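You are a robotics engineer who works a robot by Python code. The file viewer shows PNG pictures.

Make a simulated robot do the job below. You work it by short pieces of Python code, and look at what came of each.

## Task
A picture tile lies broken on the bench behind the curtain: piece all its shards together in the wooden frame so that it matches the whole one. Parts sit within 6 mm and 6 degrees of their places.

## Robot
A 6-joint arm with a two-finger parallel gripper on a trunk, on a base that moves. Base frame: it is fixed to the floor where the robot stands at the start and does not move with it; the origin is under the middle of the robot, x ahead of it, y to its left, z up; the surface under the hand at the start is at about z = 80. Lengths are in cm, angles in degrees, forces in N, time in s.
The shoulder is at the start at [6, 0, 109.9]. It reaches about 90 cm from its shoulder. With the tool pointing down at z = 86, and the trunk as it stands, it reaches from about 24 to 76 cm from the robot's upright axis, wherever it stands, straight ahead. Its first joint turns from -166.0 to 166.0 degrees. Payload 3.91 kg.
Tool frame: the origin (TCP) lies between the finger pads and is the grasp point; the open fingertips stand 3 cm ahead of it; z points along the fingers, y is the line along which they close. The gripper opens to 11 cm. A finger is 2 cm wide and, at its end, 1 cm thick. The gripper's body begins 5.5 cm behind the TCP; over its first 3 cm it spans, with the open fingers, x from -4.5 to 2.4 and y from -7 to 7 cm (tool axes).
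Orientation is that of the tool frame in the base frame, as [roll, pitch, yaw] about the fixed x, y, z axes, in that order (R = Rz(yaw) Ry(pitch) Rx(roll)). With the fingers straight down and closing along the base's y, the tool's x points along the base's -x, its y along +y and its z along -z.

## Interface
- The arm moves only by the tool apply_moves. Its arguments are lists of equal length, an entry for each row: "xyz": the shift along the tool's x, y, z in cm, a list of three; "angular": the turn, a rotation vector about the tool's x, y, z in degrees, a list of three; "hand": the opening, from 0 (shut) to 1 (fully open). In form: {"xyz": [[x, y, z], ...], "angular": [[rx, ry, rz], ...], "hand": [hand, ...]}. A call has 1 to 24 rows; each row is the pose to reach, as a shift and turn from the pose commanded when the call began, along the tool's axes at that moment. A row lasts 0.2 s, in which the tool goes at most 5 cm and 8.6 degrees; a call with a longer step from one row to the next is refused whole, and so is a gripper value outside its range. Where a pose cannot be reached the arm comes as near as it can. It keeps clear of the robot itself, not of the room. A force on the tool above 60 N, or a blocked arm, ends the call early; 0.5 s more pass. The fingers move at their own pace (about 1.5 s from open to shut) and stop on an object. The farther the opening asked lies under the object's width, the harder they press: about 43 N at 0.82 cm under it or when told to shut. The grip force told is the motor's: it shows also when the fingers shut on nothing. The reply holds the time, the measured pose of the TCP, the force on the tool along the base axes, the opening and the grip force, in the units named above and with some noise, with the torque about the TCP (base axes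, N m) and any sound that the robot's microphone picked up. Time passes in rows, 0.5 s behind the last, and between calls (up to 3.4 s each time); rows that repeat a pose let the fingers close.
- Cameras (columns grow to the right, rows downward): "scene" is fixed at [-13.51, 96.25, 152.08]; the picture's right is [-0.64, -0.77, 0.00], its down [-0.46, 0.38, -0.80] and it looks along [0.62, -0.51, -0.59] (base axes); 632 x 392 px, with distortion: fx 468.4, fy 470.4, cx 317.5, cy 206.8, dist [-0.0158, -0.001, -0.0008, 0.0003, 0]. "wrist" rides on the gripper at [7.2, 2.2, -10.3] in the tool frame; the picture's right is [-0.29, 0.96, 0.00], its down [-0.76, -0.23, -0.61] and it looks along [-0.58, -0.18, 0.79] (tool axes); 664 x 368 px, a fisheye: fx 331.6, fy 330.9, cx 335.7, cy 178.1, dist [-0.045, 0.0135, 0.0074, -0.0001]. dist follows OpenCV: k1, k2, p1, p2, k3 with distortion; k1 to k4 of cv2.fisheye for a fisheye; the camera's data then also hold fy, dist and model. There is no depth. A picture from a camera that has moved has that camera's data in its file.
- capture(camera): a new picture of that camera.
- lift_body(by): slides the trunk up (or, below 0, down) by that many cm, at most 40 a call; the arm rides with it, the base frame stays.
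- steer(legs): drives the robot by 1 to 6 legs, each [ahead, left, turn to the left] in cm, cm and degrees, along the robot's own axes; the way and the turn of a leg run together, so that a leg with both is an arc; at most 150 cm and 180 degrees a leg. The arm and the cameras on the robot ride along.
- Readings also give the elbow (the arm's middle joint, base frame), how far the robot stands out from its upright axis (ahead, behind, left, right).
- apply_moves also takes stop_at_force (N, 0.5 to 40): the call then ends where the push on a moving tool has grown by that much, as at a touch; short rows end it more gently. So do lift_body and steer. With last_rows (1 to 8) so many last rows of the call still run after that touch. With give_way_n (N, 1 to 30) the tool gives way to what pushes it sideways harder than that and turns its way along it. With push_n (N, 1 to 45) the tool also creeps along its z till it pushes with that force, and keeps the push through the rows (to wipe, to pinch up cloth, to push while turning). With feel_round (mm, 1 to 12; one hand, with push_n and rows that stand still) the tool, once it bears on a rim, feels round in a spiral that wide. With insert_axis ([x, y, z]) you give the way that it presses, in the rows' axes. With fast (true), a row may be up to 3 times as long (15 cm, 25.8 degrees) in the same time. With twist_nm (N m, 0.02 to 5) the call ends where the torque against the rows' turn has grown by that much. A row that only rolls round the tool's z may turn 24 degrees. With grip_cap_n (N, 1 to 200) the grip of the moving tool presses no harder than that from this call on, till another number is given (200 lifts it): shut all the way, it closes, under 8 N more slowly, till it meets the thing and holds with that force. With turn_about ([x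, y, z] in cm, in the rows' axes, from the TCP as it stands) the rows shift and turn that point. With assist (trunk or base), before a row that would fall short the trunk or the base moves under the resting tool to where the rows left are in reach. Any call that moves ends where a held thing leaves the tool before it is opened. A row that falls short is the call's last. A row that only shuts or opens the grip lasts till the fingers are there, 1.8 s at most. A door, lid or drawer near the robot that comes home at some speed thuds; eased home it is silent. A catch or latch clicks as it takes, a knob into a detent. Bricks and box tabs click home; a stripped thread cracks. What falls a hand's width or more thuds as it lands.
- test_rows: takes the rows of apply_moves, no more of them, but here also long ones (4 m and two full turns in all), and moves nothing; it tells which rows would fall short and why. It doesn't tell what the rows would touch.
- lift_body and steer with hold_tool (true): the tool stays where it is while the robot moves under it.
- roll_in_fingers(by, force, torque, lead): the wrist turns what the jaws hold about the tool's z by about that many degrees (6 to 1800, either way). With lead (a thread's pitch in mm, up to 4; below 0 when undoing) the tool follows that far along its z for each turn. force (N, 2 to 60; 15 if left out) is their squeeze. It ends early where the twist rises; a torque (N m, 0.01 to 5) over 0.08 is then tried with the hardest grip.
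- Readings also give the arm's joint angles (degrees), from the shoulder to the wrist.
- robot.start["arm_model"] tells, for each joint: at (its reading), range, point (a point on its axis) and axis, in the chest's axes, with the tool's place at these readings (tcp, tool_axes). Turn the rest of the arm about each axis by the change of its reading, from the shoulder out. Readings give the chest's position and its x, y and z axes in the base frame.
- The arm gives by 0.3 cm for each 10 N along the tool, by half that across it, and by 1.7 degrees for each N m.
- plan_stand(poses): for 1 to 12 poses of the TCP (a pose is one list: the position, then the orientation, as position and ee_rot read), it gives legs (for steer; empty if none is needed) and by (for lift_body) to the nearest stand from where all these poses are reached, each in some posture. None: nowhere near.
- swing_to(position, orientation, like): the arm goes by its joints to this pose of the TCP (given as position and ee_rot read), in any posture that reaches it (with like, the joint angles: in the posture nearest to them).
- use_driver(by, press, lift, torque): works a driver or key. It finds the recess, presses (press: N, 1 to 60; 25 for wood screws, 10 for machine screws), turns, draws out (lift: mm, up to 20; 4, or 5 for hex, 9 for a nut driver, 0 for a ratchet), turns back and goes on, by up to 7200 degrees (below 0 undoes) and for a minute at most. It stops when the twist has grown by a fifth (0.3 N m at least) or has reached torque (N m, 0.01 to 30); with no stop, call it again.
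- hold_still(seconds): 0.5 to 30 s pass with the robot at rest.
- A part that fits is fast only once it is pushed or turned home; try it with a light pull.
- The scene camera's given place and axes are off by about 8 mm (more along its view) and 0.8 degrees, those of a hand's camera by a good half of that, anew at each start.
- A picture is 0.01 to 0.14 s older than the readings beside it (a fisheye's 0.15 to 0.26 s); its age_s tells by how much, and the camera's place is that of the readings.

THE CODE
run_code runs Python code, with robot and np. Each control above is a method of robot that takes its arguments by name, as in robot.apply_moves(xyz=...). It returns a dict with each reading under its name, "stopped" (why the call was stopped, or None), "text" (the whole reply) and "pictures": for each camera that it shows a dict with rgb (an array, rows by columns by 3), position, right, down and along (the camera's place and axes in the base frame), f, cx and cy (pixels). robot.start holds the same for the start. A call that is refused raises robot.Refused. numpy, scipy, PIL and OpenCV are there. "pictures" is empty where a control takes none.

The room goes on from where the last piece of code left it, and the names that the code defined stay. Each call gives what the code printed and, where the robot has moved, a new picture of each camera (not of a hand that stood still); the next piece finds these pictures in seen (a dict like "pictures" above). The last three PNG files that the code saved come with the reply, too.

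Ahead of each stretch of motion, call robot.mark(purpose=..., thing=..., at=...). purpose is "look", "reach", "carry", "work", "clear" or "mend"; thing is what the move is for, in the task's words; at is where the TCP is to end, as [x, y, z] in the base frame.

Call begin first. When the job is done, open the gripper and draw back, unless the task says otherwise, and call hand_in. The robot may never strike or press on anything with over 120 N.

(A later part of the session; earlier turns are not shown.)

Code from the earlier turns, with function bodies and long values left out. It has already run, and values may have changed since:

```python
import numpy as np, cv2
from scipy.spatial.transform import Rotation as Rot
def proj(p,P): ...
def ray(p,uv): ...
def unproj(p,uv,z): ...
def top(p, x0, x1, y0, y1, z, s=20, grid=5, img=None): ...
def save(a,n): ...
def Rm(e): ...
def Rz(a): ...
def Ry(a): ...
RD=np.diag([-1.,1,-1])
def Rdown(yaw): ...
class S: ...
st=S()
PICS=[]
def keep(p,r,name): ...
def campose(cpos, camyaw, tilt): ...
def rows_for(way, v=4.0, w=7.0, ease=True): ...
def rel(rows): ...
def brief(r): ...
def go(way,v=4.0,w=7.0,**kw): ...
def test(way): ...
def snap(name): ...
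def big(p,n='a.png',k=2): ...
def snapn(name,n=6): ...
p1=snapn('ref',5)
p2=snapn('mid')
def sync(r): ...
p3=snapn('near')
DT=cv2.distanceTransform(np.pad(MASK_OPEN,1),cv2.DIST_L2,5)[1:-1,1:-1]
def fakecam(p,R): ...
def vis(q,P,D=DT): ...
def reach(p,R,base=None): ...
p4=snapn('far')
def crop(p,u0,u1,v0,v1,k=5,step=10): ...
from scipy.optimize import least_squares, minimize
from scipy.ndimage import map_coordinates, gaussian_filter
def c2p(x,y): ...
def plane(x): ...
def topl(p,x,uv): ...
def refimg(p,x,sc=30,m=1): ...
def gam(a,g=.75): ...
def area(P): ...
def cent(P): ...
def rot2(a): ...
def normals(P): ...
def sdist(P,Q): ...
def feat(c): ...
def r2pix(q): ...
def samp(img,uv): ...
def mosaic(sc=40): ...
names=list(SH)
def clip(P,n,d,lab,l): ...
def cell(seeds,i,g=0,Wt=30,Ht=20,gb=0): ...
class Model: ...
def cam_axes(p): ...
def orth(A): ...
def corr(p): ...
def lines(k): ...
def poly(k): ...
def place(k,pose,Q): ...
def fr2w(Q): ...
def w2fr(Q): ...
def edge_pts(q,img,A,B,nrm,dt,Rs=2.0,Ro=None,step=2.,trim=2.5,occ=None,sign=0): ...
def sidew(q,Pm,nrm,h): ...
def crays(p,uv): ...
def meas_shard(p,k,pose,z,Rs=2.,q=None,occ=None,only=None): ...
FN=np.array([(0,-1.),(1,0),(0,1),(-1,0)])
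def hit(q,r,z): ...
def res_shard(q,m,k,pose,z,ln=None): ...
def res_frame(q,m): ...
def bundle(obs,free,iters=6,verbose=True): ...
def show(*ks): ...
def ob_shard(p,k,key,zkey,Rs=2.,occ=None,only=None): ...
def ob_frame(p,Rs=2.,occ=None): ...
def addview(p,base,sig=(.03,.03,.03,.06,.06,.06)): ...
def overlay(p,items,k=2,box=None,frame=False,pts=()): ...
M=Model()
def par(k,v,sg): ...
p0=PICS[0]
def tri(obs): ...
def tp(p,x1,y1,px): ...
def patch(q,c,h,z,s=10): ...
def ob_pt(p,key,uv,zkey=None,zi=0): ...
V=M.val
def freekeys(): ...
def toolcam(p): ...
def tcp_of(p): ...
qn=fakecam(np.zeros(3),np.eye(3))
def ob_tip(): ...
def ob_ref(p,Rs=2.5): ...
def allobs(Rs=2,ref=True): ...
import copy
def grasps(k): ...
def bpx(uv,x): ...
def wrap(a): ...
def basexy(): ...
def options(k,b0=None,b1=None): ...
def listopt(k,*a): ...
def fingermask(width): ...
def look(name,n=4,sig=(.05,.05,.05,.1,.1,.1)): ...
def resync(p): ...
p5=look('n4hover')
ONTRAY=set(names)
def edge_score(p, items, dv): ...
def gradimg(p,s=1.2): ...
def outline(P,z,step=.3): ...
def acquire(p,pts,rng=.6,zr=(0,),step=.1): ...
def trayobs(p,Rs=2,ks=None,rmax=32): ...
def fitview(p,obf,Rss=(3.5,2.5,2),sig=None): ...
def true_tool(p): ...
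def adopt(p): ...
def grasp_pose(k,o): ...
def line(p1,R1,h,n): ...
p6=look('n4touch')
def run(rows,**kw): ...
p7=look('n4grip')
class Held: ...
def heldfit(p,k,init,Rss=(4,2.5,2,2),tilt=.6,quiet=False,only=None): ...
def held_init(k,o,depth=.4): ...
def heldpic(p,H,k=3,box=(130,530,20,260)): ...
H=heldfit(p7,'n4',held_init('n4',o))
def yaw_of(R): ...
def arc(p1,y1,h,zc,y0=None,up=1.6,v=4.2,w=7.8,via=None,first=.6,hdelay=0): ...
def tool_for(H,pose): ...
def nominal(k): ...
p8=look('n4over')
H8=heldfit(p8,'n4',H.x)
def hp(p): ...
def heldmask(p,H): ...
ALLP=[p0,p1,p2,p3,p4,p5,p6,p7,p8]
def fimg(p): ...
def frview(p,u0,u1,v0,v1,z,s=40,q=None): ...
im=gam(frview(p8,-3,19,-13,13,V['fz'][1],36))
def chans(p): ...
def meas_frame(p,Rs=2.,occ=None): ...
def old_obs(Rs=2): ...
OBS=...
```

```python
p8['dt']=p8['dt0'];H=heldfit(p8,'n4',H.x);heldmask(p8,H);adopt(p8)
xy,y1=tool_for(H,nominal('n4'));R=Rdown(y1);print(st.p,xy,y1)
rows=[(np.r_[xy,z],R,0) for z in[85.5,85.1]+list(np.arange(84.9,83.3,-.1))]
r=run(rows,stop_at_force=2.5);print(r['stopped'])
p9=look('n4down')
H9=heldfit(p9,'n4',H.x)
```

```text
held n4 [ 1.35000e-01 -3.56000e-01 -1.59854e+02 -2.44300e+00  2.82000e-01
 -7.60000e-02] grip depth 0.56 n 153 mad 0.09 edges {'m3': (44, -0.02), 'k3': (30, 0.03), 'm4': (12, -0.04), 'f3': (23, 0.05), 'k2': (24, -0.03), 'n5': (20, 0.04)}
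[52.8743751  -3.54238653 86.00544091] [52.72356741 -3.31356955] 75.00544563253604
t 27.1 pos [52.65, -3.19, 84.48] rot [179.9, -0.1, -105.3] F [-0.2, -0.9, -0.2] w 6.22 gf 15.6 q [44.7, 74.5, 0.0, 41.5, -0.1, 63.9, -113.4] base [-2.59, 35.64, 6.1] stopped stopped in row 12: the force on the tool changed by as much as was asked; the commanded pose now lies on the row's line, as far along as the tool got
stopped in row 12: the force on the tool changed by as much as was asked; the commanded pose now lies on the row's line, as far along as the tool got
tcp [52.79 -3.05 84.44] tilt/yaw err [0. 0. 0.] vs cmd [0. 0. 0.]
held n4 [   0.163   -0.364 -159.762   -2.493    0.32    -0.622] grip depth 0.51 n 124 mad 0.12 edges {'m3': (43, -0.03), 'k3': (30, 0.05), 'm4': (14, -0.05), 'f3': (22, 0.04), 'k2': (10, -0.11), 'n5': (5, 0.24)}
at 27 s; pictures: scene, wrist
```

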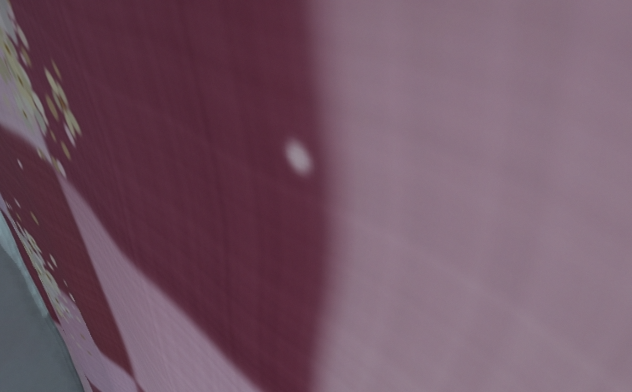

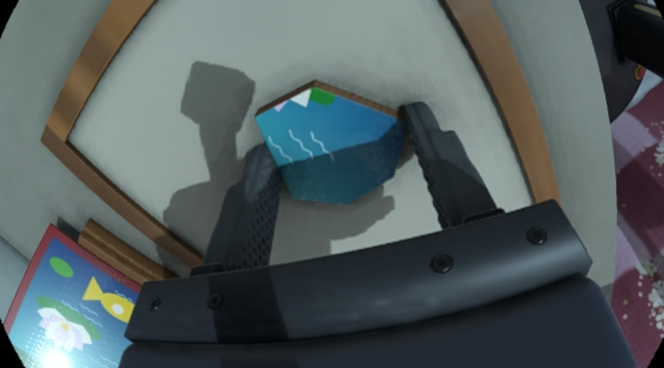

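```python
np.set_printoptions(suppress=True,linewidth=160)
def held_world(p,H):
    P_,R_=true_tool(p);A=R_@RD.T;c=P_+A@np.r_[H.x[:2],H.x[3]];return np.r_[c[:2],yaw_of(R_)+H.x[2]],c[2]
def in_frame(k,pose): return np.r_[w2fr(pose[:2]),wrap(pose[2]-(V['frame'][2]-90))]
heldmask(p9,H9);V[('view',p9['name'])][:]=V[('view',p8['name'])]
OBS[p9['name']]=fitview(p9,lambda Rs:ob_frame(p9,Rs),sig=(.2,.2,.2,.2,.2,.2));M.prior[('view',p9['name'])]=M.prior[('view',p5['name'])]
bundle(sum(OBS.values(),[]),list(V),iters=3)
show('cdt','cdr','ks','zt','fz','fsize','frame','gap',('view',p9['name']))
for HH in(H9,H):
    pose,z=held_world(p9,HH);print(in_frame('n4',pose).round(3),'top z',z.round(3),'nominal',M.c['n4'].round(3))
ONTRAY.discard('n4');p7.pop('fimg',None);heldfit(p7,'n4',H.x)
for p in(p6,p7,p8,p9): print(p['name'],p['P'].round(2),true_tool(p)[0].round(2),np.degrees(Rot.from_matrix(true_tool(p)[1]@Rdown(yaw_of(true_tool(p)[1])).T).as_rotvec()).round(2))
print(st.last['text'])
```

```text
n 132 mad px 0.143 step 0.0
view offset [ 0.161  0.022  0.045 -0.073  0.062  0.044]
n 3809 mad px 0.115 step 0.0016
cdt [-0.367 -0.441 -0.113] +- [0.027 0.037 0.052]
cdr [-0.166  0.313 -0.056] +- [0.036 0.039 0.028]
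ks [1.008] +- [0.008]
zt [81.071] +- [0.073]
fz [81.2   81.565] +- [2.    0.075]
fsize [30.01  20.024  1.826] +- [0.049 0.044 0.02 ]
frame [55.138  1.536  5.145] +- [0.07  0.064 0.091]
gap [0.061 0.057] +- [0.024 0.057]
('view', 'n4down#10') [ 0.066  0.007  0.007 -0.043 -0.048  0.013] +- [0.044 0.044 0.04  0.084 0.095 0.074]
[ 4.468 -2.427 -0.022] top z 81.889 nominal [ 4.607 -2.463]
[ 4.492 -2.444 -0.114] top z 81.938 nominal [ 4.607 -2.463]
held n4 [   0.145   -0.366 -160.003   -2.451   -0.191   -0.255] grip depth 0.55 n 157 mad 0.12 edges {'m3': (45, 0.0), 'k3': (30, 0.01), 'm4': (15, 0.0), 'f3': (24, -0.04), 'k2': (24, 0.05), 'n5': (19, -0.04)}
n4touch#7 [41.95 50.54 83.36] [41.66 50.48 83.28] [ 0.21  0.16 -0.  ]
n4grip#8 [41.9  50.62 83.62] [41.69 50.47 83.58] [-0.18 -0.06 -0.  ]
n4over#9 [53.   -3.38 86.05] [52.87 -3.55 86.  ] [ 0.25 -0.3   0.  ]
n4down#10 [52.79 -3.05 84.44] [52.73 -3.19 84.38] [-0.15  0.08  0.  ]
time_s: 27.1
position: [52.65, -3.19, 84.48]
ee_rot: [179.9, -0.1, -105.3]
contact_force: [-0.2, -0.9, -0.2]
wrist_torque: [-0.03, -0.02, -0.02]
gripper_width: 6.22
grasp_force: 15.6
joint angles: [44.7, 74.5, 0.0, 41.5, -0.1, 63.9, -113.4]
elbow: [30.05, 15.2, 122.69]
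joints allow a turn about the tool's z of: [280.0, -50.0]
trunk travel left (down, up): [-53.9, 5.1]
robot x, y, heading: [-2.59, 35.64, 6.1]
stands out: [57.1, 29.6, 29.6, 53.0]
chest position: [-2.47, 35.81, 109.93]
chest axes: [[0.9946, 0.1035, -0.0009], [-0.1035, 0.9946, 0.0007], [0.0009, -0.0006, 1.0]]
stopped in row 12: the force on the tool changed by as much as was asked; the commanded pose now lies on the row's line, as far along as the tool got
at 27 s; pictures: none, as the robot has not moved
```

```python
def evenscale():
    g,gb=V['gap'];ks=V['ks'][0];Wf,Hf,_=V['fsize']
    x=(Wf/2-15*ks+gb-2*g)/(6.05+12.2);y=(Hf/2-10*ks+gb-2*g)/(5+7.5);return np.array([1+x,1+y]),2*g+6.05*x,2*g+5*y
print(evenscale())
def target(k): return np.r_[fr2w(M.c[k]*evenscale()[0]),V['frame'][2]-90]
Hm=copy.copy(H);Hm.x=(H.x+H9.x)/2
adopt(p9);pose,z=held_world(p9,Hm);d=target('n4')-pose;print(d)
p_=st.p+np.r_[d[:2],-.03]
r=run([(p_,st.R,0)])
p10=look('n4slid');heldmask(p10,H9);V[('view',p10['name'])][:]=V[('view',p9['name'])]
ob10=fitview(p10,lambda Rs:ob_frame(p10,Rs),sig=(.1,.1,.1,.15,.15,.15))
pose,z=held_world(p10,Hm);print(target('n4')-pose,z,'FK moved',p10['P']-p9['P'])
```

```text
(array([0.98970026, 0.98891213]), np.float64(0.06053335622757803), np.float64(0.06740744275690513))
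[ 0.00657778 -0.07960153  0.06802492]
t 27.4 pos [52.66, -3.25, 84.46] rot [179.9, -0.1, -105.3] F [0.3, 0.6, -0.6] w 6.22 gf 16.0 q [44.7, 74.7, 0.0, 41.2, -0.1, 64.1, -113.6] base [-2.59, 35.64, 6.1] stopped None
tcp [52.95 -3.22 84.4 ] tilt/yaw err [ 0.08 -0.12  0.02] vs cmd [0.22 0.04 0.05]
n 132 mad px 0.199 step 0.0
view offset [-0.077  0.167  0.052 -0.039  0.069 -0.052]
[-0.00152498 -0.06653241  0.01241152] 81.9137298351602 FK moved [ 0.16471995 -0.17197973 -0.0370583 ]
at 27 s; pictures: scene, wrist
```

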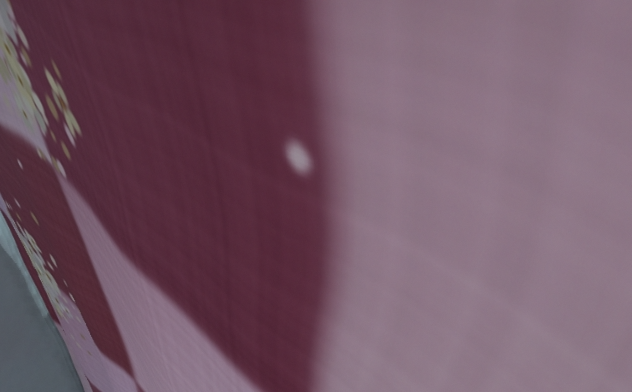

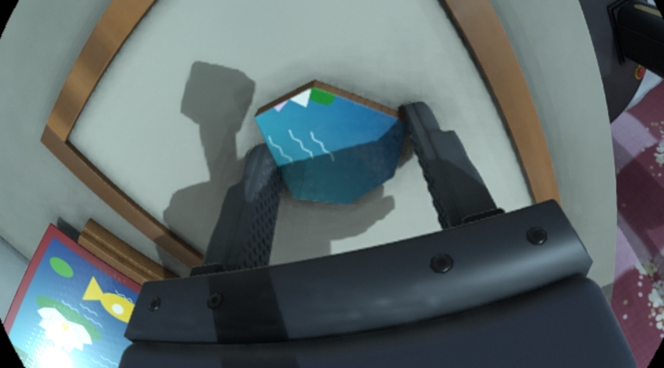

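```python
p11=look('n4slid2');heldmask(p11,H9);V[('view',p11['name'])][:]=V[('view',p10['name'])]
ob=fitview(p11,lambda Rs:ob_frame(p11,Rs),sig=(.15,.15,.15,.1,.1,.1))
pose,z=held_world(p11,Hm);print(target('n4')-pose,z,'FK',p11['P'],p10['P'],p9['P'],p11['sd'],p10['sd'],p11['age_s'])
print(seen['wrist']['position'],p10['position'],p11['position'])
def shift(pa,pb,spots):
    A,B=hp(pa),hp(pb)
    for (u,v,h) in spots:
        G=np.stack(np.meshgrid(np.arange(u-h,u+h),np.arange(v-h,v+h)),-1).astype(float)
        f=lambda x:(np.stack([map_coordinates(B[...,c],[G[...,1]+x[1],G[...,0]+x[0]],order=3) for c in range(3)],-1)*x[2]-samp(A,G)).ravel()
        print((u,v),least_squares(f,[.1,.1,1],loss='cauchy',f_scale=.03).x.round(2))
sp=((68,140,20),(85,235,15),(298,147,12))
shift(p9,p10,sp);shift(p9,p11,sp)
```

```text
tcp [52.95 -3.22 84.4 ] tilt/yaw err [ 0.08 -0.12  0.02] vs cmd [0.22 0.04 0.05]
n 132 mad px 0.195 step 0.0
view offset [-0.089  0.166  0.044 -0.04   0.031 -0.052]
[ 0.00302716 -0.06587019  0.01190554] 81.90849050851601 FK [52.95497976 -3.22368683 84.40465218] [52.95497976 -3.22368683 84.40465218] [52.79025981 -3.0517071  84.44171048] [0. 0. 0.] [0. 0. 0.] 0.226
[48.95 -9.59 94.71] [48.95 -9.59 94.71] [48.95 -9.59 94.71]
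(68, 140) [ 0.01 -0.01  1.01]
(85, 235) [0.03 0.01 1.02]
(298, 147) [0.01 0.01 1.01]
(68, 140) [ 0.   -0.01  1.  ]
(85, 235) [0.02 0.01 1.  ]
(298, 147) [0.01 0.01 1.  ]
at 27 s; pictures: none, as the robot has not moved
```

```python
r=robot.hold_still(seconds=.5);st.last=r;brief(r)
p11=look('n4slid3');heldmask(p11,H9);V[('view',p11['name'])][:]=V[('view',p10['name'])]
ob=fitview(p11,lambda Rs:ob_frame(p11,Rs),sig=(.15,.15,.15,.1,.1,.1))
pose,z=held_world(p11,Hm);print(target('n4')-pose,z,'FK',p11['P']);shift(p9,p11,sp)
```

```text
t 27.9 pos [52.66, -3.25, 84.46] rot [179.9, -0.1, -105.3] F [0.2, -0.5, -0.5] w 6.22 gf 15.7 q [44.7, 74.7, 0.0, 41.2, -0.1, 64.1, -113.6] base [-2.59, 35.64, 6.1] stopped None
tcp [52.96 -3.23 84.4 ] tilt/yaw err [ 0.07 -0.13  0.01] vs cmd [0.22 0.04 0.05]
n 130 mad px 0.169 step 0.0
view offset [-0.076  0.053  0.049 -0.051  0.029 -0.037]
[-0.01139878  0.05170869  0.00444738] 81.91111403590195 FK [52.95729426 -3.2262383  84.40397605]
(68, 140) [1.31 1.08 1.  ]
(85, 235) [0.62 0.37 1.  ]
(298, 147) [-0.02 -0.02  1.01]
at 28 s; pictures: scene, wrist
```

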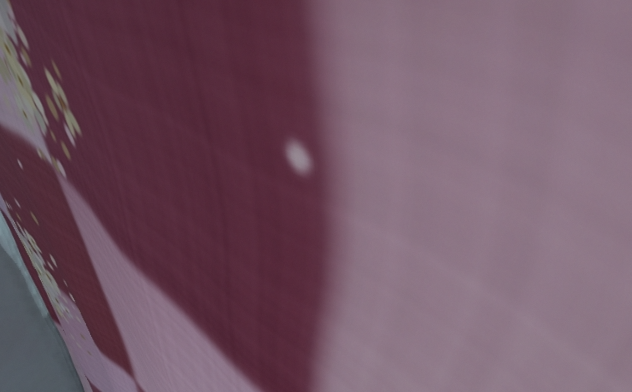

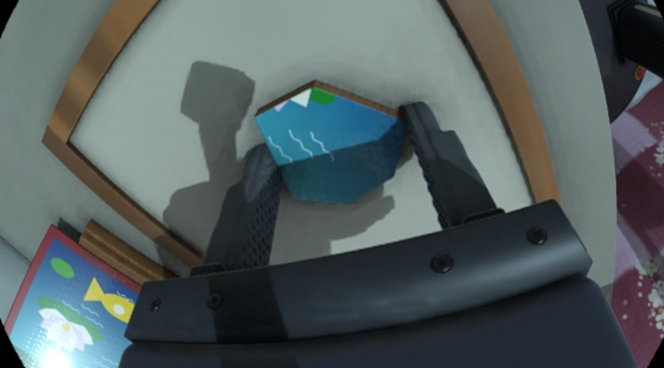

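```python
def look(name,n=4,sig=(.08,.08,.08,.12,.12,.12)):
    p=snapn(name+'#%d'%len(PICS),n);p['dt']=fingermask(st.last['gripper_width']);addview(p,st.base,sig);p['P'],p['R']=tcp_of(p);p['cmd']=(st.p.copy(),st.R.copy());p['q']=st.last['joint angles']
    # the tool reading is a second, independent sample of the pose: take the mean as the prior
    d=(np.array(st.last['position'])-p['P'])/2;dr=np.degrees(Rot.from_matrix(Rm(st.last['ee_rot'])@p['R'].T).as_rotvec())/2
    mu=np.r_[d+np.cross(np.radians(dr),p['position']-p['P']),dr];k=('view',p['name']);V[k][:]=mu;M.prior[k]=(mu.copy(),np.array(sig))
    print('tcp',(p['P']+d).round(2),'vs cmd',(p['P']+d-st.p).round(2),(np.degrees(Rot.from_matrix(p['R']@st.R.T).as_rotvec())+dr).round(2));return p
def fitview(p,obf,Rss=(3.5,2.5,2),sig=None,quiet=False):
    k=('view',p['name']);pr=M.prior[k]
    if sig is not None: M.prior[k]=(pr[0],np.array(sig))
    for Rs in Rss: ob=obf(Rs);bundle(ob,[k],iters=3,verbose=Rs==Rss[-1] and not quiet)
    M.prior[k]=pr
    if not quiet: print('view offset',V[k].round(3),'sd',M.sd[k].round(3))
    return ob
for p in(p0,p1,p2,p3,p4,p5,p6,p7,p8,p9):
    P_,R_=tcp_of(p);d=(p['tcp']-P_)/2;dr=np.degrees(Rot.from_matrix(Rm(p['rot'])@R_.T).as_rotvec())/2;print(p['name'],(2*d).round(2),(2*dr).round(2))
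    M.prior[('view',p['name'])]=(np.r_[d+np.cross(np.radians(dr),p['position']-P_),dr],np.array([.08,.08,.08,.12,.12,.12]))
robot.mark(purpose='clear',thing='shard n4 (water, middle)',at=[*st.p[:2].round(1),87.5])
ho=(st.last['gripper_width']+.8)/11
r=run([(st.p,st.R,ho)]+[(st.p+[0,0,dz],st.R,ho) for dz in(.5,1.6,2.7,3.1,3.1)])
p12=look('n4left')
PLACED={};par('zs',[81.9],.3)
par(('pl','n4',0),target('n4'),np.array([1,1,10.]));PLACED['n4']=('pl','n4',0)
def placedobs(p,Rs=2,ks=None):
    return sum([ob_shard(p,j,PLACED[j],'zs',Rs) for j in (ks or PLACED)],[])
ob=fitview(p12,lambda Rs:ob_frame(p12,Rs)+placedobs(p12,Rs))
del OBS[p9['name']];OBS[p12['name']]=ob
bundle(sum(OBS.values(),[]),list(V),iters=4)
show('cdt','cdr','ks','zt','zs','fz','fsize','frame','gap',('base',1),('view',p12['name']));print(evenscale(),V[PLACED['n4']]-target('n4'))
save(overlay(p12,[(place(j,V[PLACED[j]],poly(j)),V['zs'][0],(255,255,0)) for j in PLACED],2,frame=True),'a.png')
```

```text
start [-0.1   0.05 -0.03] [-0.03  0.03  0.05]
ref [-0.25  0.03  0.1 ] [-0.08  0.07 -0.1 ]
mid [-0.03  0.   -0.15] [ 0.05 -0.03 -0.03]
near [-0.21 -0.23  0.04] [ 0.07 -0.09  0.04]
far [-0.05 -0.13 -0.11] [ 0.05  0.03 -0.01]
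n4hover#6 [-0.24 -0.03  0.02] [-0.02 -0.05 -0.11]
n4touch#7 [-0.08  0.15  0.  ] [ 0.06  0.1  -0.01]
n4grip#8 [-0.05 -0.14  0.16] [ 0.01 -0.   -0.05]
n4over#9 [-0.1   0.03  0.03] [ 0.01  0.04 -0.03]
n4down#10 [-0.14 -0.14  0.04] [ 0.05  0.05 -0.08]
t 29.5 pos [52.62, -3.26, 87.65] rot [179.9, -0.1, -105.3] F [-0.9, 0.6, 0.5] w 7.02 gf 0.0 q [44.8, 71.5, 0.0, 41.8, -0.1, 66.7, -113.6] base [-2.59, 35.64, 6.1] stopped None
tcp [52.68 -3.26 87.67] vs cmd [-0.05  0.01  0.22] [ 0.08  0.02 -0.14]
n 266 mad px 0.141 step 0.0001
view offset [ 0.079  0.175 -0.287 -0.128 -0.066 -0.095] sd [0.016 0.022 0.014 0.079 0.048 0.039]
n 3943 mad px 0.113 step 0.0037
cdt [-0.337 -0.446 -0.097] +- [0.026 0.037 0.055]
cdr [-0.155  0.282 -0.076] +- [0.038 0.041 0.028]
ks [1.007] +- [0.008]
zt [81.057] +- [0.079]
zs [81.922] +- [0.083]
fz [81.2   81.533] +- [2.   0.08]
fsize [30.038 20.045  1.824] +- [0.055 0.046 0.02 ]
frame [55.122  1.546  5.148] +- [0.078 0.073 0.092]
gap [0.063 0.058] +- [0.024 0.057]
('base', 1) [-0.132 -0.216 -0.027  0.045  0.091  0.1  ] +- [0.079 0.11  0.043 0.039 0.038 0.088]
('view', 'n4left#14') [ 0.057  0.091 -0.209 -0.041  0.022 -0.023] +- [0.055 0.057 0.048 0.091 0.1   0.074]
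(array([0.99122704, 0.99043265]), np.float64(0.07367135303364854), np.float64(0.07891099832442425)) [ 0.014542   -0.05607042 -0.26353014]
at 30 s; pictures: scene, wrist, a.png
```

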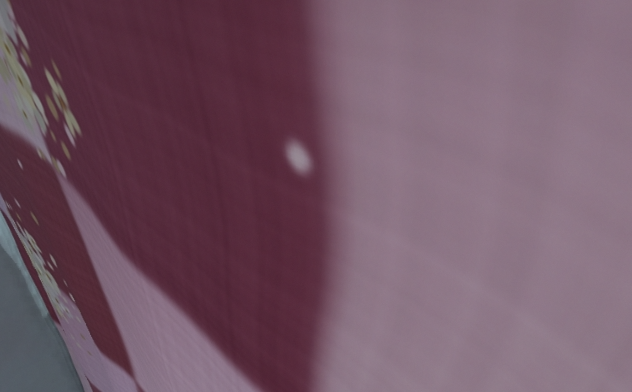

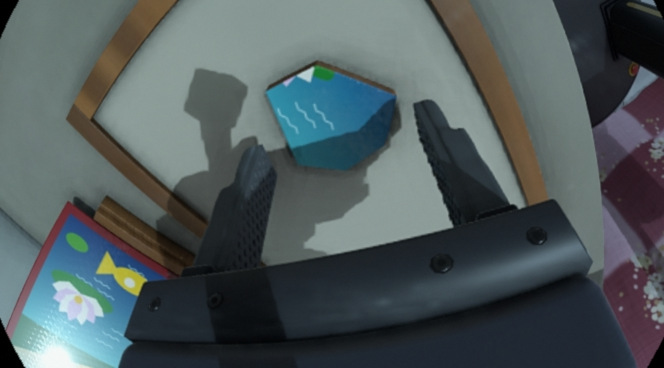

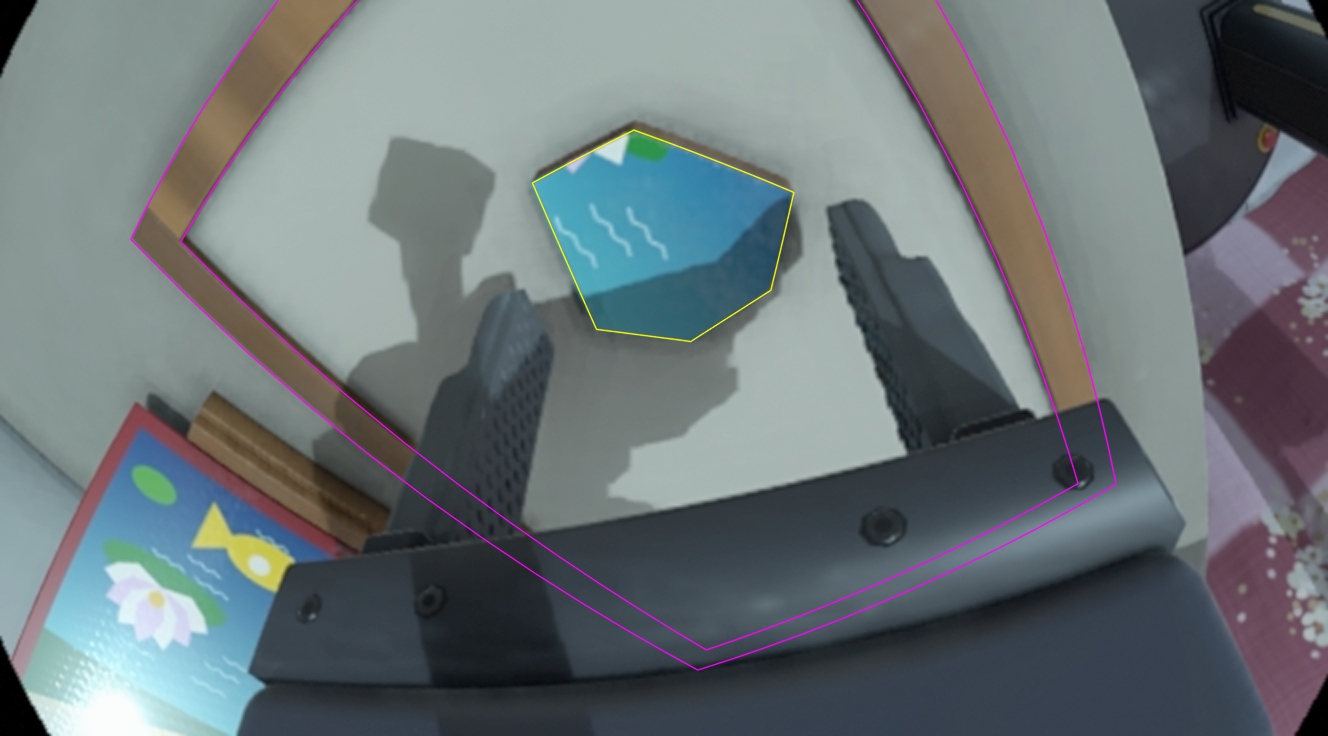

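```python
src2=r'''
TEX={}
def tex_find(p,q,Pw,Nw,C,Rs):
    uv=proj(q,Pw);T=np.c_[-Nw[:,1],Nw[:,0],Nw[:,2]*0]
    t=proj(q,Pw+T*.01)-uv;t/=np.linalg.norm(t,axis=1)[:,None];nn=np.c_[t[:,1],-t[:,0]]
    sc=((proj(q,Pw+Nw*.01)-uv)*nn).sum(1)/.01;nn*=np.sign(sc)[:,None];sc=np.abs(sc)
    ok=(uv[:,0]>4)&(uv[:,0]<659)&(uv[:,1]>4)&(uv[:,1]<363)&(samp(p['dt'],np.clip(uv,0,700))>Rs+1.5)
    s=np.arange(-Rs-1,Rs+1.01,.25);pr=0;img=fimg(p)
    for o in(-1,0,1):
        c=uv[:,None]+nn[:,None]*s[None,:,None]+t[:,None]*o*.6
        pr=pr+np.stack([map_coordinates(img[...,ch],[c[...,1],c[...,0]],order=3,prefilter=False,mode='nearest') for ch in range(3)],-1)/3
    dp=pr[:,6:]-pr[:,:-6];g=(dp*C[:,None]).sum(-1);sg=s[3:-3];i=g.argmax(1);ok&=(i>0)&(i<len(sg)-1);i=np.clip(i,1,len(sg)-2);r=np.arange(len(i))
    a,b,c=g[r,i-1],g[r,i],g[r,i+1];off=sg[i]+.125*(a-c)/np.minimum(a-2*b+c,-1e-6)
    ok&=(b>8)&(b>.8*np.linalg.norm(dp[r,i],axis=1))
    return uv+nn*off[:,None],sc,ok
def make_tex(p,k,pose,z,q=None):
    q=q or corr(p);s=24;g=(np.arange(10*s)-5*s)/s;G=np.stack(np.meshgrid(g,g),-1)+M.c[k]
    Wd=place(k,pose,G);uv=proj(q,np.dstack([Wd,np.full(Wd.shape[:2],z)]));I=cv2.GaussianBlur(samp(fimg(p),uv),(0,0),.8)
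    ok=(sdist(poly(k),G)<-.25)&(samp(p['dt'],uv)>5)&(uv[...,1]>5)
    gx=cv2.Sobel(I,cv2.CV_32F,1,0)/8;gy=cv2.Sobel(I,cv2.CV_32F,0,1)/8
    a,b,c=[cv2.GaussianBlur(x.sum(-1),(0,0),1.2) for x in(gx*gx,gx*gy,gy*gy)];th=.5*np.arctan2(2*b,a-c);coh=np.sqrt((a-c)**2+4*b*b)/(a+c+1e-6)
    D=gx*np.cos(th)[...,None]+gy*np.sin(th)[...,None];mag=np.linalg.norm(D,axis=-1)
    L=D/(I+8);chroma=np.linalg.norm(L-L.mean(-1,keepdims=True),axis=-1)
    sc=mag*ok*(coh>.75)*(chroma>.05)*(mag>6);pts=[]
    order=np.argsort(-sc.ravel())[:int((sc>0).sum())];taken=np.zeros(sc.shape,np.uint8)
    for j in order:
        r,cc=divmod(j,sc.shape[1])
        if taken[r,cc]: continue
        pts.append((r,cc));cv2.circle(taken,(int(cc),int(r)),5,1,-1)
        if len(pts)>=110: break
    r,cc=np.array(pts).T;Q=G[r,cc];N=np.c_[np.cos(th[r,cc]),np.sin(th[r,cc])];C=D[r,cc]/mag[r,cc][:,None]
    uv,s_,ok=tex_find(p,q,np.c_[place(k,pose,Q),np.full(len(Q),z)],np.c_[N@rot2(pose[2]).T,np.zeros(len(Q))],C,1.5)
    Q2=(unproj(q,uv,z)[:,:2]-pose[:2])@rot2(pose[2])+M.c[k]
    TEX[k]=dict(Q=Q2[ok],N=N[ok],C=C[ok]);return int(ok.sum())
def meas_tex(p,k,pose,z,Rs=2.,q=None):
    if k not in TEX: return None
    q=q or corr(p);T=TEX[k];Q,N=T['Q'],T['N']
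    uv,sc,ok=tex_find(p,q,np.c_[place(k,pose,Q),np.full(len(Q),z)],np.c_[N@rot2(pose[2]).T,np.zeros(len(Q))],T['C'],Rs)
    if ok.sum()<6: return None
    return dict(r=crays(p,uv[ok]),w=sc[ok]*.8,N=N[ok],D=(Q*N).sum(1)[ok],uv=uv[ok])
def res_tex(q,m,k,pose,z):
    Q=(hit(q,m['r'],z)-pose[:2])@rot2(pose[2])+M.c[k];return ((Q*m['N']).sum(1)-m['D'])*m['w']
def ob_tex(p,k,key,zkey,Rs=2.):
    m=meas_tex(p,k,V[key],V[zkey][0],Rs)
    return [] if m is None else [dict(p=p,m=m,k=k,key=key,tex=1,keys=[key,zkey],fn=lambda q:res_tex(q,m,k,M.val[key],M.val[zkey][0]))]
def heldfit(p,k,init,Rss=(4,2.5,2,2),tilt=.6,quiet=False,only=None,tex=True,sz=.15):
    qc=corr(dict(fakecam(np.zeros(3),RD),name='x',base=-1));x=np.array(init,float);x0=x.copy();ln=lines(k)
    p=dict(p,dt=p.get('dt0',p['dt']))
    def cam(x):
        Rt=Rot.from_rotvec(np.radians([x[4],x[5],0])).as_matrix();c=np.r_[x[:2],x[3]];q=dict(qc)
        q['position']=c+Rt.T@(qc['position']-c);q['right'],q['down'],q['along']=(Rt.T@cam_axes(qc)).T;return q
    for Rs in Rss:
        m=meas_shard(p,k,x[:3],x[3],Rs,q=cam(x),only=only);mt=meas_tex(p,k,x[:3],x[3],Rs,q=cam(x)) if tex else None
        def fn(x):
            q=cam(x);return np.r_[res_shard(q,m,k,x[:3],x[3],ln),res_tex(q,mt,k,x[:3],x[3]) if mt else [],.4*(x[3]-x0[3])/sz,.4*x[4:]/tilt]
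        s=least_squares(fn,x,loss='cauchy',f_scale=.4);x=s.x
    n=len(m['e']);r=s.fun[:n];rt=s.fun[n:-3]
    if not quiet: print('held',k,x.round(2),'depth %.2f'%(x[3]+3),'mad %.2f'%(1.48*np.median(abs(r))),'tex',len(rt),'%.2f'%(1.48*np.median(abs(rt)) if len(rt) else 0),{M.lab[k][e]:(int((m['e']==e).sum()),round(float(np.median(r[m['e']==e])),1)) for e in np.unique(m['e'])})
    H=Held();H.x=x;H.k=k;H.cam=cam(x);H.m=m;return H
def ppoly(j): return place(j,V[PLACED[j]],poly(j))
def rim_occ(P):
    out=np.zeros(len(P),bool)
    for j in PLACED: out|=sdist(ppoly(j),P[:,:2])<.7
    return out
def placedobs(p,Rs=2,ks=None,rmax=24):
    ob=[]
    for j in (ks or PLACED):
        if np.linalg.norm(V[PLACED[j]][:2]-p['position'][:2])>rmax: continue
        free=[i for i,l in enumerate(M.lab[j]) if l not in PLACED and l not in 'BRTL']
        ob+=ob_shard(p,j,PLACED[j],'zs',Rs,only=free)+ob_tex(p,j,PLACED[j],'zs',Rs)
    return ob
def frameobs(p,Rs=2): return ob_frame(p,Rs,occ=rim_occ)+placedobs(p,Rs)
def pdist(A,B):
    """separation of two convex polygons (below 0: overlap)"""
    Na,Da=normals(A);Nb,Db=normals(B);return max(((B@Na.T-Da).min(0)).max(),((A@Nb.T-Db).min(0)).max())
def gaps(k,pose,both=False):
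    P=place(k,pose,poly(k));out={}
    for i,l in enumerate(M.lab[k]):
        ends=P[[i,(i+1)%len(P)]]
        if l in 'BRTL':
            n=FN['BRTL'.index(l)];out[l]=V['fsize'][1 if l in 'BT' else 0]/2-w2fr(ends)@n
        elif l in PLACED and k in M.lab[l]:
            N,D=normals(ppoly(l));j=M.lab[l].index(k);out[l]=ends@N[j]-D[j]
    return out
GAP=.055
def packed(k):
    g=V['gap'][0];return np.r_[fr2w(M.c[k]*[1+(GAP-2*g)/6.05,1+(GAP-2*g)/5]),V['frame'][2]-90]
def goal(k):
    t=packed(k)
    def f(x):
        e=[(x[:2]-t[:2])/.07,[(x[2]-t[2])/.25]]
        for l,g in gaps(k,x).items():
            if l in 'BRTL': e.append(np.minimum(g-.07,0)/.012)
            else: e+=[(g-GAP)/.08,np.minimum(g-.035,0)/.01]
        return np.concatenate(e)
    return least_squares(f,t).x
def approach(k,pose,L=.3):
    P=place(k,pose,poly(k));nb=[j for j in PLACED if pdist(P,ppoly(j))<.6]
    if not nb: return np.zeros(2),9
    best=max(((min(pdist(P+L*np.array([np.cos(a),np.sin(a)]),ppoly(j)) for j in nb),a) for a in np.radians(np.arange(0,360,3))))
    return L*np.array([np.cos(best[1]),np.sin(best[1])]),best[0]
def fingers(xy,yaw,w,extra=0):
    out=[]
    for sg in(1,-1):
        B=np.array([[-1,w/2],[1,w/2],[1,w/2+.96+extra],[-1,w/2+.96+extra]])*sg;out.append(xy+B@rot2(yaw).T)
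    return out
def under(xy,yaw,w):
    """what lies under each finger at the frame"""
    out=[]
    for F in fingers(xy,yaw,w,.35):
        u=[j for j in PLACED if pdist(F,ppoly(j))<.12]
        if (np.abs(w2fr(F))>V['fsize'][:2]/2-.1).any(): u.append('rim')
        out.append(u)
    return out
def plan(k,b0=None,b1=None):
    O=options(k,b0,b1);yc=yaw_of(st.R);az=np.degrees(np.arctan2(*(st.p[:2]-basexy())[::-1]));yc=az-wrap(az-yc);t=packed(k)
    for i,o in enumerate(O):
        xy=place(k,t,o['pt']);cl=min([pdist(F,place(j,V[('tray',j)],poly(j))) for j in ONTRAY if j!=k for F in fingers(o['a'],o['y0'],o['w']+1.0)]+[9])
        print(i,o['lab'],'cost %.2f w %.1f off %.1f al %.0f yaw %.0f -> %.0f q6 %.0f -> %.0f r %.1f %.1f turn %.0f+%.0f clear %.1f'%(o['cost'],o['w'],o['off'],o['al'],o['y0'],o['y1'],o['q0'],o['q1'],o['r0'],o['r1'],abs(o['y0']-yc),abs(o['y1']-o['y0']),cl),under(xy,o['y1'],o['w']))
    print('approach',approach(k,t));return O
def cur_yaw():
    az=np.degrees(np.arctan2(*(st.p[:2]-basexy())[::-1]));return az-wrap(az-yaw_of(st.R))
def still(rows,n=2): return rows+[rows[-1]]*n
DESC={}
def label(k): return 'shard %s (%s)'%(k,DESC[k])
def to_pick(k,o,zc=89.,via=None):
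    global J
    J=S();J.k=k;J.o=o;a,y=grasp_pose(k,o);h=(o['w']+1.1)/11
    robot.mark(purpose='reach',thing=label(k),at=[*a.round(1).tolist(),83.7])
    run(still(arc([*a,86.2],y,h,zc,y0=cur_yaw(),up=.1,first=1.,via=via)))
    return see_pick()
def see_pick():
    k=J.k;p=look(k+'hover');J.ph=p
    pts=np.concatenate([outline(place(j,V[('tray',j)],poly(j)),V['zt'][0]) for j in ONTRAY if np.linalg.norm(V[('tray',j)][:2]-p['P'][:2])<16])
    acquire(p,pts,.5,(0,))
    ob=fitview(p,lambda Rs:trayobs(p,Rs,rmax=26),sig=(.25,.25,.15,.15,.15,.2))
    OBS[p['name']]=ob;old=V[('tray',k)].copy();glob(p)
    OBS[p['name']]=trayobs(p,2,rmax=26);glob(p)
    print('shard moved in model',(V[('tray',k)]-old).round(3),'edgels',make_tex(p,k,V[('tray',k)],V['zt'][0]))
    a,y=grasp_pose(k,J.o);adopt(p);print('to go',(a-st.p[:2]).round(2),round(float(wrap(y-yaw_of(st.R))),2),'z',st.p[2].round(2))
    save(overlay(p,[(place(j,V[('tray',j)],poly(j)),V['zt'][0],(255,255,0)) for j in ONTRAY if np.linalg.norm(V[('tray',j)][:2]-a)<14]+[(F,V['zt'][0]-.4,(255,0,0)) for F in fingers(a,y,st.h*11)],2,(80,580,0,270)),'a.png')
def glob(p=None,iters=2,full=False):
    """refit; by default only the view, and the shards that it sees"""
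    if full: bundle(sum(OBS.values(),[]),list(V),iters=iters);return
    keys={('view',p['name'])}|{o['key'] for o in OBS[p['name']] if 'key' in o}
    obs=[o for v in OBS.values() for o in v if o['p'] is p or o.get('key') in keys]
    bundle(obs,list(keys),iters=iters,verbose=False)
def grip(depth=.42):
    k=J.k;a,y=grasp_pose(k,J.o);R=Rdown(y);zg=V['zt'][0]-depth+3;J.depth=depth;z0=st.p[2]
    rows=[(np.r_[a,z],R,st.h) for z in(z0-.6,zg+.9,zg+.2,zg,zg)]+[(np.r_[a,zg],R,0)]
    r=run(rows,grip_cap_n=18)
    print('width',r['gripper_width'],'expected %.2f'%J.o['w'])
    return r['stopped'] is None and abs(r['gripper_width']-J.o['w'])<.45
def carry(zc=89.,via=None,up=1.6):
    k=J.k;o=J.o;H=Held();H.x=np.array(held_init(k,o,J.depth));H.k=k;J.H=getattr(J,'H',H);g=goal(k);d,cl=approach(k,g)
    xy,y=tool_for(J.H,g);y=o['y1']+wrap(y-o['y1']);ONTRAY.discard(k)
    robot.mark(purpose='carry',thing=label(k),at=[*xy.round(1).tolist(),round(float(V['zs'][0]+3.1),1)])
    r=run(still(arc([*(xy+d),V['zs'][0]+3+1.3],y,0,zc,y0=cur_yaw(),via=via,up=up)))
    if r['stopped'] is None: see_place(True)
def see_place(first=False):
    k=J.k;p=look(k+'over');J.H=heldfit(p,k,J.H.x,Rss=(6,4,2.5,2) if first else (2.5,2),only=None if first else [i for i,l in enumerate(M.lab[k]) if l not in PLACED]);heldmask(p,J.H);J.p=p
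    pts=np.concatenate([outline(ppoly(j),V['zs'][0]) for j in PLACED]+[outline(fr2w(np.array([[-1,-1],[1,-1],[1,1],[-1,1]])*(V['fsize'][:2]/2+V['fsize'][2])),V['fz'][1])])
    if first: acquire(p,pts,.5,(0,))
    else: predict(p)
    J.ob=fitview(p,lambda Rs:frameobs(p,Rs),sig=(.25,.25,.15,.12,.12,.2))
    if first: OBS[p['name']]=J.ob
    report(p);adopt(p)
def predict(p):
    """start the view's offset from the commanded pose"""
    q0=corr(dict(p,name='x'));qc=corr(qn);A=st.R@cam_axes(qc)
    V[('view',p['name'])][:]=np.r_[st.p+st.R@qc['position']-q0['position'],np.degrees(Rot.from_matrix(A@cam_axes(q0).T).as_rotvec())]
def report(p):
    k=J.k;pose,z=held_world(p,J.H);g=goal(k);P_,R_=true_tool(p);e=g-pose;e[2]=wrap(e[2])
    print('to goal',e.round(3),'tips over tops %.2f'%(P_[2]-3-V['zs'][0]),'bottom over floor %.2f'%(z-V['zs'][0]),'tilt',np.degrees(Rot.from_matrix(R_@Rdown(yaw_of(R_)).T).as_rotvec())[:2].round(2))
    print('gaps now',{l:v.round(2).tolist() for l,v in gaps(k,pose).items()},'at goal',{l:v.round(2).tolist() for l,v in gaps(k,g).items()})
    q=corr(p);print('resid',{(o.get('k','frame')+('t' if 'tex' in o else '')):(len(o['m']['w']),round(float(1.48*np.median(abs(o['fn'](q)))),2)) for o in J.ob})
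    save(overlay(p,[(ppoly(j),V['zs'][0],(255,255,0)) for j in PLACED]+[(place(k,pose,poly(k)),z,(0,255,0))],2,(40,620,0,270),frame=True),'a.png')
def insert(tip=.11):
    k=J.k;g=goal(k);d,cl=approach(k,g);xy,y=tool_for(J.H,g);R=Rdown(y);zs=V['zs'][0];u=under(xy,y,J.o['w']);us=set(sum(u,[]));dep=J.H.x[3]+3
    zfloor=zs-dep+3+.08;z1=zs+3+tip
    zend=z1 if us-{'rim'} else max(zfloor,V['fz'][1]+3+.1) if us else zfloor
    rimmed=any(l in 'BRTL' for l in M.lab[k]);u2=set(sum(under(xy+d,y,J.o['w']),[]))
    if not rimmed and not us and not u2: z1=zfloor+.1
    print('approach',d.round(2),'clear %.2f'%cl,'under',u,'z',round(z1,2),round(zend,2));z0=st.p[2]
    rows=[(np.r_[xy+d,z],R,0) for z in((z0*2+z1)/3+.05,(z0+2*z1)/3,z1+.1)]+[(np.r_[xy+d*f,z1],R,0) for f in(.8,.4,.1,0)]
    if zend<z1-.03: rows+=[(np.r_[xy,z],R,0) for z in((z1+zend)/2,zend)]
    r=run(still(rows),stop_at_force=6);see_place()
def nudge(dz=0):
    k=J.k;xy,y=tool_for(J.H,goal(k));r=run(still([(np.r_[xy,st.p[2]+dz],Rdown(y),0)]),stop_at_force=8);see_place()
def release(up=2.8,opn=.6):
    k=J.k;pose,z=held_world(J.p,J.H);ho=(st.last['gripper_width']+opn)/11
    robot.mark(purpose='clear',thing=label(k),at=[*st.p[:2].round(1).tolist(),round(float(st.p[2]+up),1)])
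    r=run(still([(st.p,st.R,ho)]+[(st.p+[0,0,up*f],st.R,ho) for f in(.15,.5,.85,1)]))
    pose[2]=V['frame'][2]-90+wrap(pose[2]-V['frame'][2]+90);key=('pl',k,0);par(key,pose,np.array([1,1,10.]));J.rel=pose.copy();see_left(key)
def see_left(key):
    k=J.k;p=look(k+'left');predict(p);J.pl=p
    fitview(p,lambda Rs:frameobs(p,Rs),sig=(.25,.25,.15,.12,.12,.2),quiet=True)
    PLACED[k]=key
    for Rs in(6,4,2.5): bundle(placedobs(p,Rs,[k]),[key],iters=3,verbose=False)
    recheck(p,skip=k)
    print('drop moved it',(V[key]-J.rel).round(3),'gaps',{l:v.round(2).tolist() for l,v in gaps(k,V[key]).items()},'off place',(V[key]-target(k)).round(2))
    flat(p,k)
    save(overlay(p,[(ppoly(j),V['zs'][0],(255,255,0)) for j in PLACED],2,(0,664,0,270),frame=True),'a.png')
    save(gam(cv2.resize(p['rgb'][20:230,190:480],None,fx=4,fy=4,interpolation=cv2.INTER_CUBIC)),'b.png')
def recheck(p,skip=None):
    """has any laid shard been shifted? Give those a new pose, then keep the view"""
    vk=('view',p['name']);tmp={};old=dict(PLACED)
    for j in PLACED:
        if j==skip: continue
        t=('tmp',j);par(t,V[PLACED[j]],np.array([.05,.05,.5]));PLACED[j]=t;tmp[j]=t
    for Rs in(3.5,2):
        ob=frameobs(p,Rs);bundle(ob,[vk]+list(PLACED.values()),iters=3,verbose=False)
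    for j,t in tmp.items():
        d=V[t]-V[old[j]];PLACED[j]=old[j]
        if np.hypot(*d[:2])>.035 or abs(d[2])>.5:
            nk=('pl',j,old[j][2]+1);par(nk,V[t],np.array([.1,.1,1.]));PLACED[j]=nk;print('shifted',j,d.round(3))
        del V[t]
    OBS[p['name']]=frameobs(p,2);glob(p)
def flat(p,k):
    """height and lean of a laid shard, from its outline and picture"""
    q0=corr(p);x=np.r_[V[PLACED[k]],V['zs'][0],0,0];free=[i for i,l in enumerate(M.lab[k]) if l not in PLACED and l not in 'BRTL']
    m=meas_shard(p,k,x[:3],x[3],2,only=free);mt=meas_tex(p,k,x[:3],x[3],2)
    def fn(x):
        Rt=Rot.from_rotvec(np.radians([x[4],x[5],0])).as_matrix();c=np.r_[x[:2],x[3]];q=dict(q0)
        q['position']=c+Rt.T@(q0['position']-c);q['right'],q['down'],q['along']=(Rt.T@cam_axes(q0)).T
        return np.r_[res_shard(q,m,k,x[:3],x[3]) if m else [],res_tex(q,mt,k,x[:3],x[3]) if mt else [],x[4:]*.05]
    s=least_squares(fn,x,loss='cauchy',f_scale=.4);print('flat?',k,'height %.2f'%(s.x[3]-V['zs'][0]),'lean',s.x[4:].round(1),'n',len(s.fun),'mad %.2f'%(1.48*np.median(abs(s.fun))))
'''
exec(src2)
DESC.update(n1='green hill, right edge',n2='bottom left corner',n3='cloud, top edge',n4='water, middle',n5='fish head, bottom edge',m1='lily pad, bottom edge',m2='pink lotus, left edge',m3='yellow fish',m4='lower half of the sun',m5='bottom right corner',k1='cloud, top left',k2='boat and orange fish',k3='white lotus',k4='palm, top left corner',k5='upper half of the sun',f1='palm trunk',f2='top right corner',f3='red sail',f4='pink lotus petals',f5='mountains')
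print(make_tex(p5,'n4',V[('tray','n4')],V['zt'][0]))
flat(p12,'n4');heldfit(p8,'n4',H.x);heldfit(p7,'n4',H.x)
adopt(p12);O=plan('k2')
```

```text
63
flat? n4 height -0.02 lean [ 0.3 -0. ] n 195 mad 0.10
held n4 [   0.12   -0.33 -159.89   -2.43    0.15   -0.02] depth 0.57 mad 0.09 tex 47 0.23 {'m3': (43, -0.0), 'k3': (30, 0.0), 'm4': (12, -0.1), 'f3': (23, 0.0), 'k2': (24, -0.0), 'n5': (20, 0.1)}
held n4 [   0.13   -0.34 -160.     -2.45   -0.22   -0.24] depth 0.55 mad 0.12 tex 47 0.25 {'m3': (45, -0.0), 'k3': (30, -0.0), 'm4': (15, 0.0), 'f3': (24, -0.0), 'k2': (24, 0.0), 'n5': (19, -0.0)}
0 f3 cost 0.02 w 6.2 off 0.0 al 0 yaw 115 -> -112 q6 -86 -> 81 r 71.6 63.7 turn 41+228 clear 1.8 [[], []]
1 f3 cost 0.02 w 6.2 off 0.0 al 0 yaw -65 -> 68 q6 94 -> -99 r 71.6 63.7 turn 139+132 clear 1.8 [[], []]
2 n5 cost 0.38 w 5.6 off 0.3 al 0 yaw -17 -> 115 q6 46 -> -146 r 70.6 64.6 turn 92+132 clear 1.1 [[], []]
3 n5 cost 0.38 w 5.6 off 0.3 al 0 yaw 163 -> -65 q6 -134 -> 34 r 70.6 64.6 turn 88+228 clear 1.1 [[], []]
4 f4 cost 0.38 w 6.0 off -0.4 al 0 yaw -116 -> 16 q6 146 -> -47 r 70.6 64.7 turn 191+132 clear 2.2 [[], ['n4']]
5 f4 cost 0.38 w 6.0 off -0.4 al 0 yaw 64 -> -164 q6 -34 -> 133 r 70.6 64.7 turn 11+228 clear 2.2 [['n4'], []]
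6 f5 cost 0.84 w 5.7 off 0.1 al 7 yaw 170 -> -58 q6 -140 -> 28 r 71.0 64.2 turn 95+228 clear 0.6 [[], []]
7 f5 cost 0.84 w 5.7 off 0.1 al 7 yaw -10 -> 122 q6 40 -> -152 r 71.0 64.2 turn 85+132 clear 0.6 [[], []]
approach (array([-0.03135854,  0.29835657]), np.float64(0.4154983917666444))
at 30 s; pictures: none, as the robot has not moved
```

```python
to_pick('k2',O[2])
```

```text
t 35.0 pos [58.73, 70.55, 86.6] rot [-180.0, -0.1, 163.1] F [0.5, -0.2, -0.8] w 6.72 gf 0.2 q [-25.5, 75.7, 0.0, 34.8, 0.3, 69.4, 48.2] base [-2.59, 35.64, 6.1] stopped None
tcp [58.8  70.56 86.57] vs cmd [-0.23  0.05  0.37] [0.09 0.15 0.02]
n 816 mad px 0.18 step 0.0001
view offset [-0.136  0.032 -0.086  0.137 -0.171  0.006] sd [0.012 0.01  0.008 0.03  0.038 0.017]
shard moved in model [-0.006  0.004  0.014] edgels 84
to go [0.43 0.  ] -0.05 z 86.36
at 35 s; pictures: scene, wrist, a.png
```

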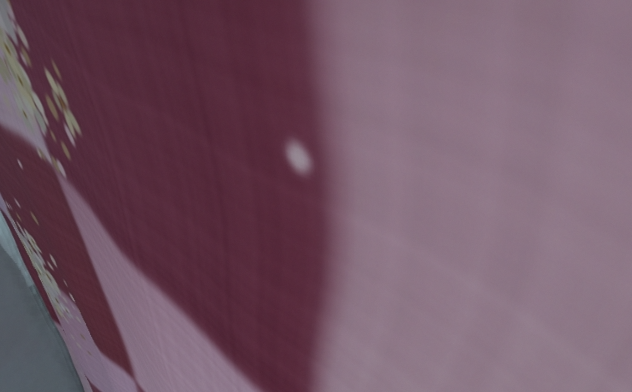

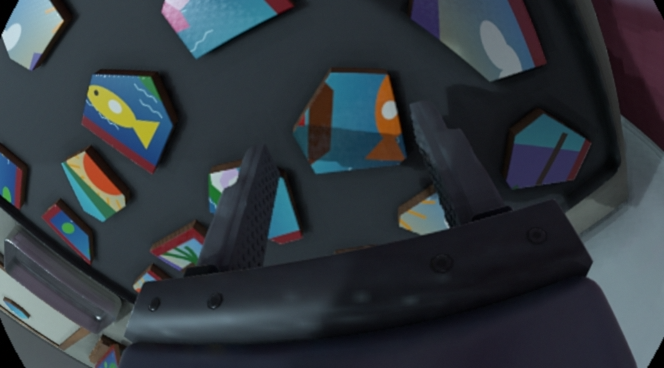

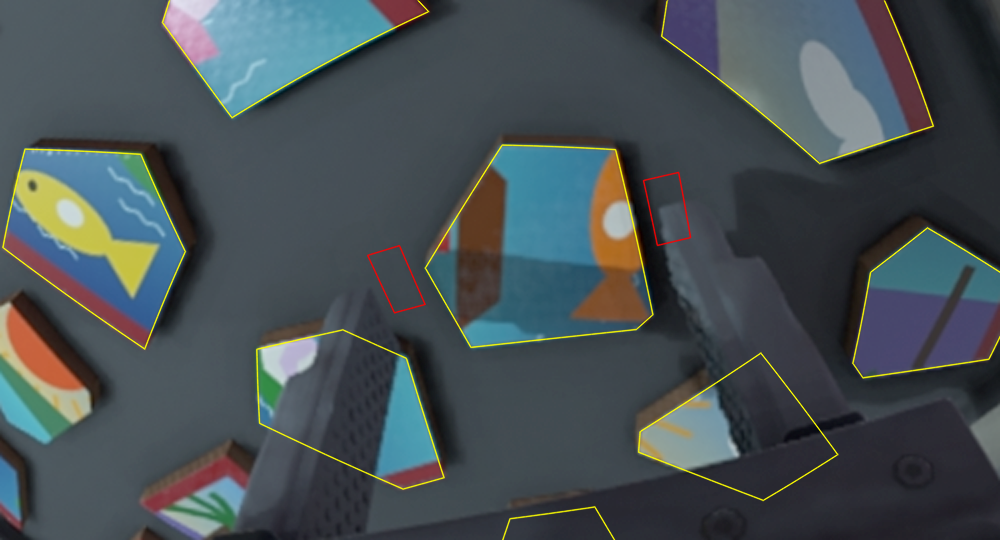

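```python
if grip(): carry()
```

```text
t 37.4 pos [59.14, 70.42, 83.95] rot [-179.9, 0.4, 163.1] F [-1.1, 0.2, 0.3] w 5.58 gf 14.5 q [-25.4, 78.7, 0.0, 33.3, -0.3, 67.8, 48.4] base [-2.59, 35.64, 6.1] stopped None
width 5.58 expected 5.64
t 43.0 pos [53.3, 3.22, 86.68] rot [-179.7, -0.3, -64.5] F [-0.7, 0.2, -0.6] w 5.54 gf 16.9 q [39.6, 67.2, 0.0, 53.2, 0.2, 59.1, -149.3] base [-2.59, 35.64, 6.1] stopped None
tcp [53.38  3.3  86.64] vs cmd [0.31 0.32 0.42] [-0.16 -0.4   0.21]
held k2 [  0.5    0.3  160.41  -2.75  -0.08   0.14] depth 0.25 mad 0.19 tex 73 0.24 {'f3': (17, 0.0), 'f5': (11, -0.2), 'f4': (43, 0.0), 'm1': (3, -0.1), 'n5': (6, 0.4), 'n4': (30, 0.0)}
n 283 mad px 0.581 step 0.0088
view offset [-0.001 -0.301  0.097  0.002 -0.054 -0.063] sd [0.018 0.017 0.01  0.069 0.054 0.057]
to goal [-0.299 -0.346 -0.853] tips over tops 1.63 bottom over floor 1.88 tilt [-0.14 -0.37]
gaps now {'n4': [0.36, 0.41]} at goal {'n4': [0.08, 0.09]}
resid {'frame': (173, 0.66), 'n4': (102, 0.44), 'n4t': (8, 0.44)}
at 43 s; pictures: scene, wrist, a.png
```

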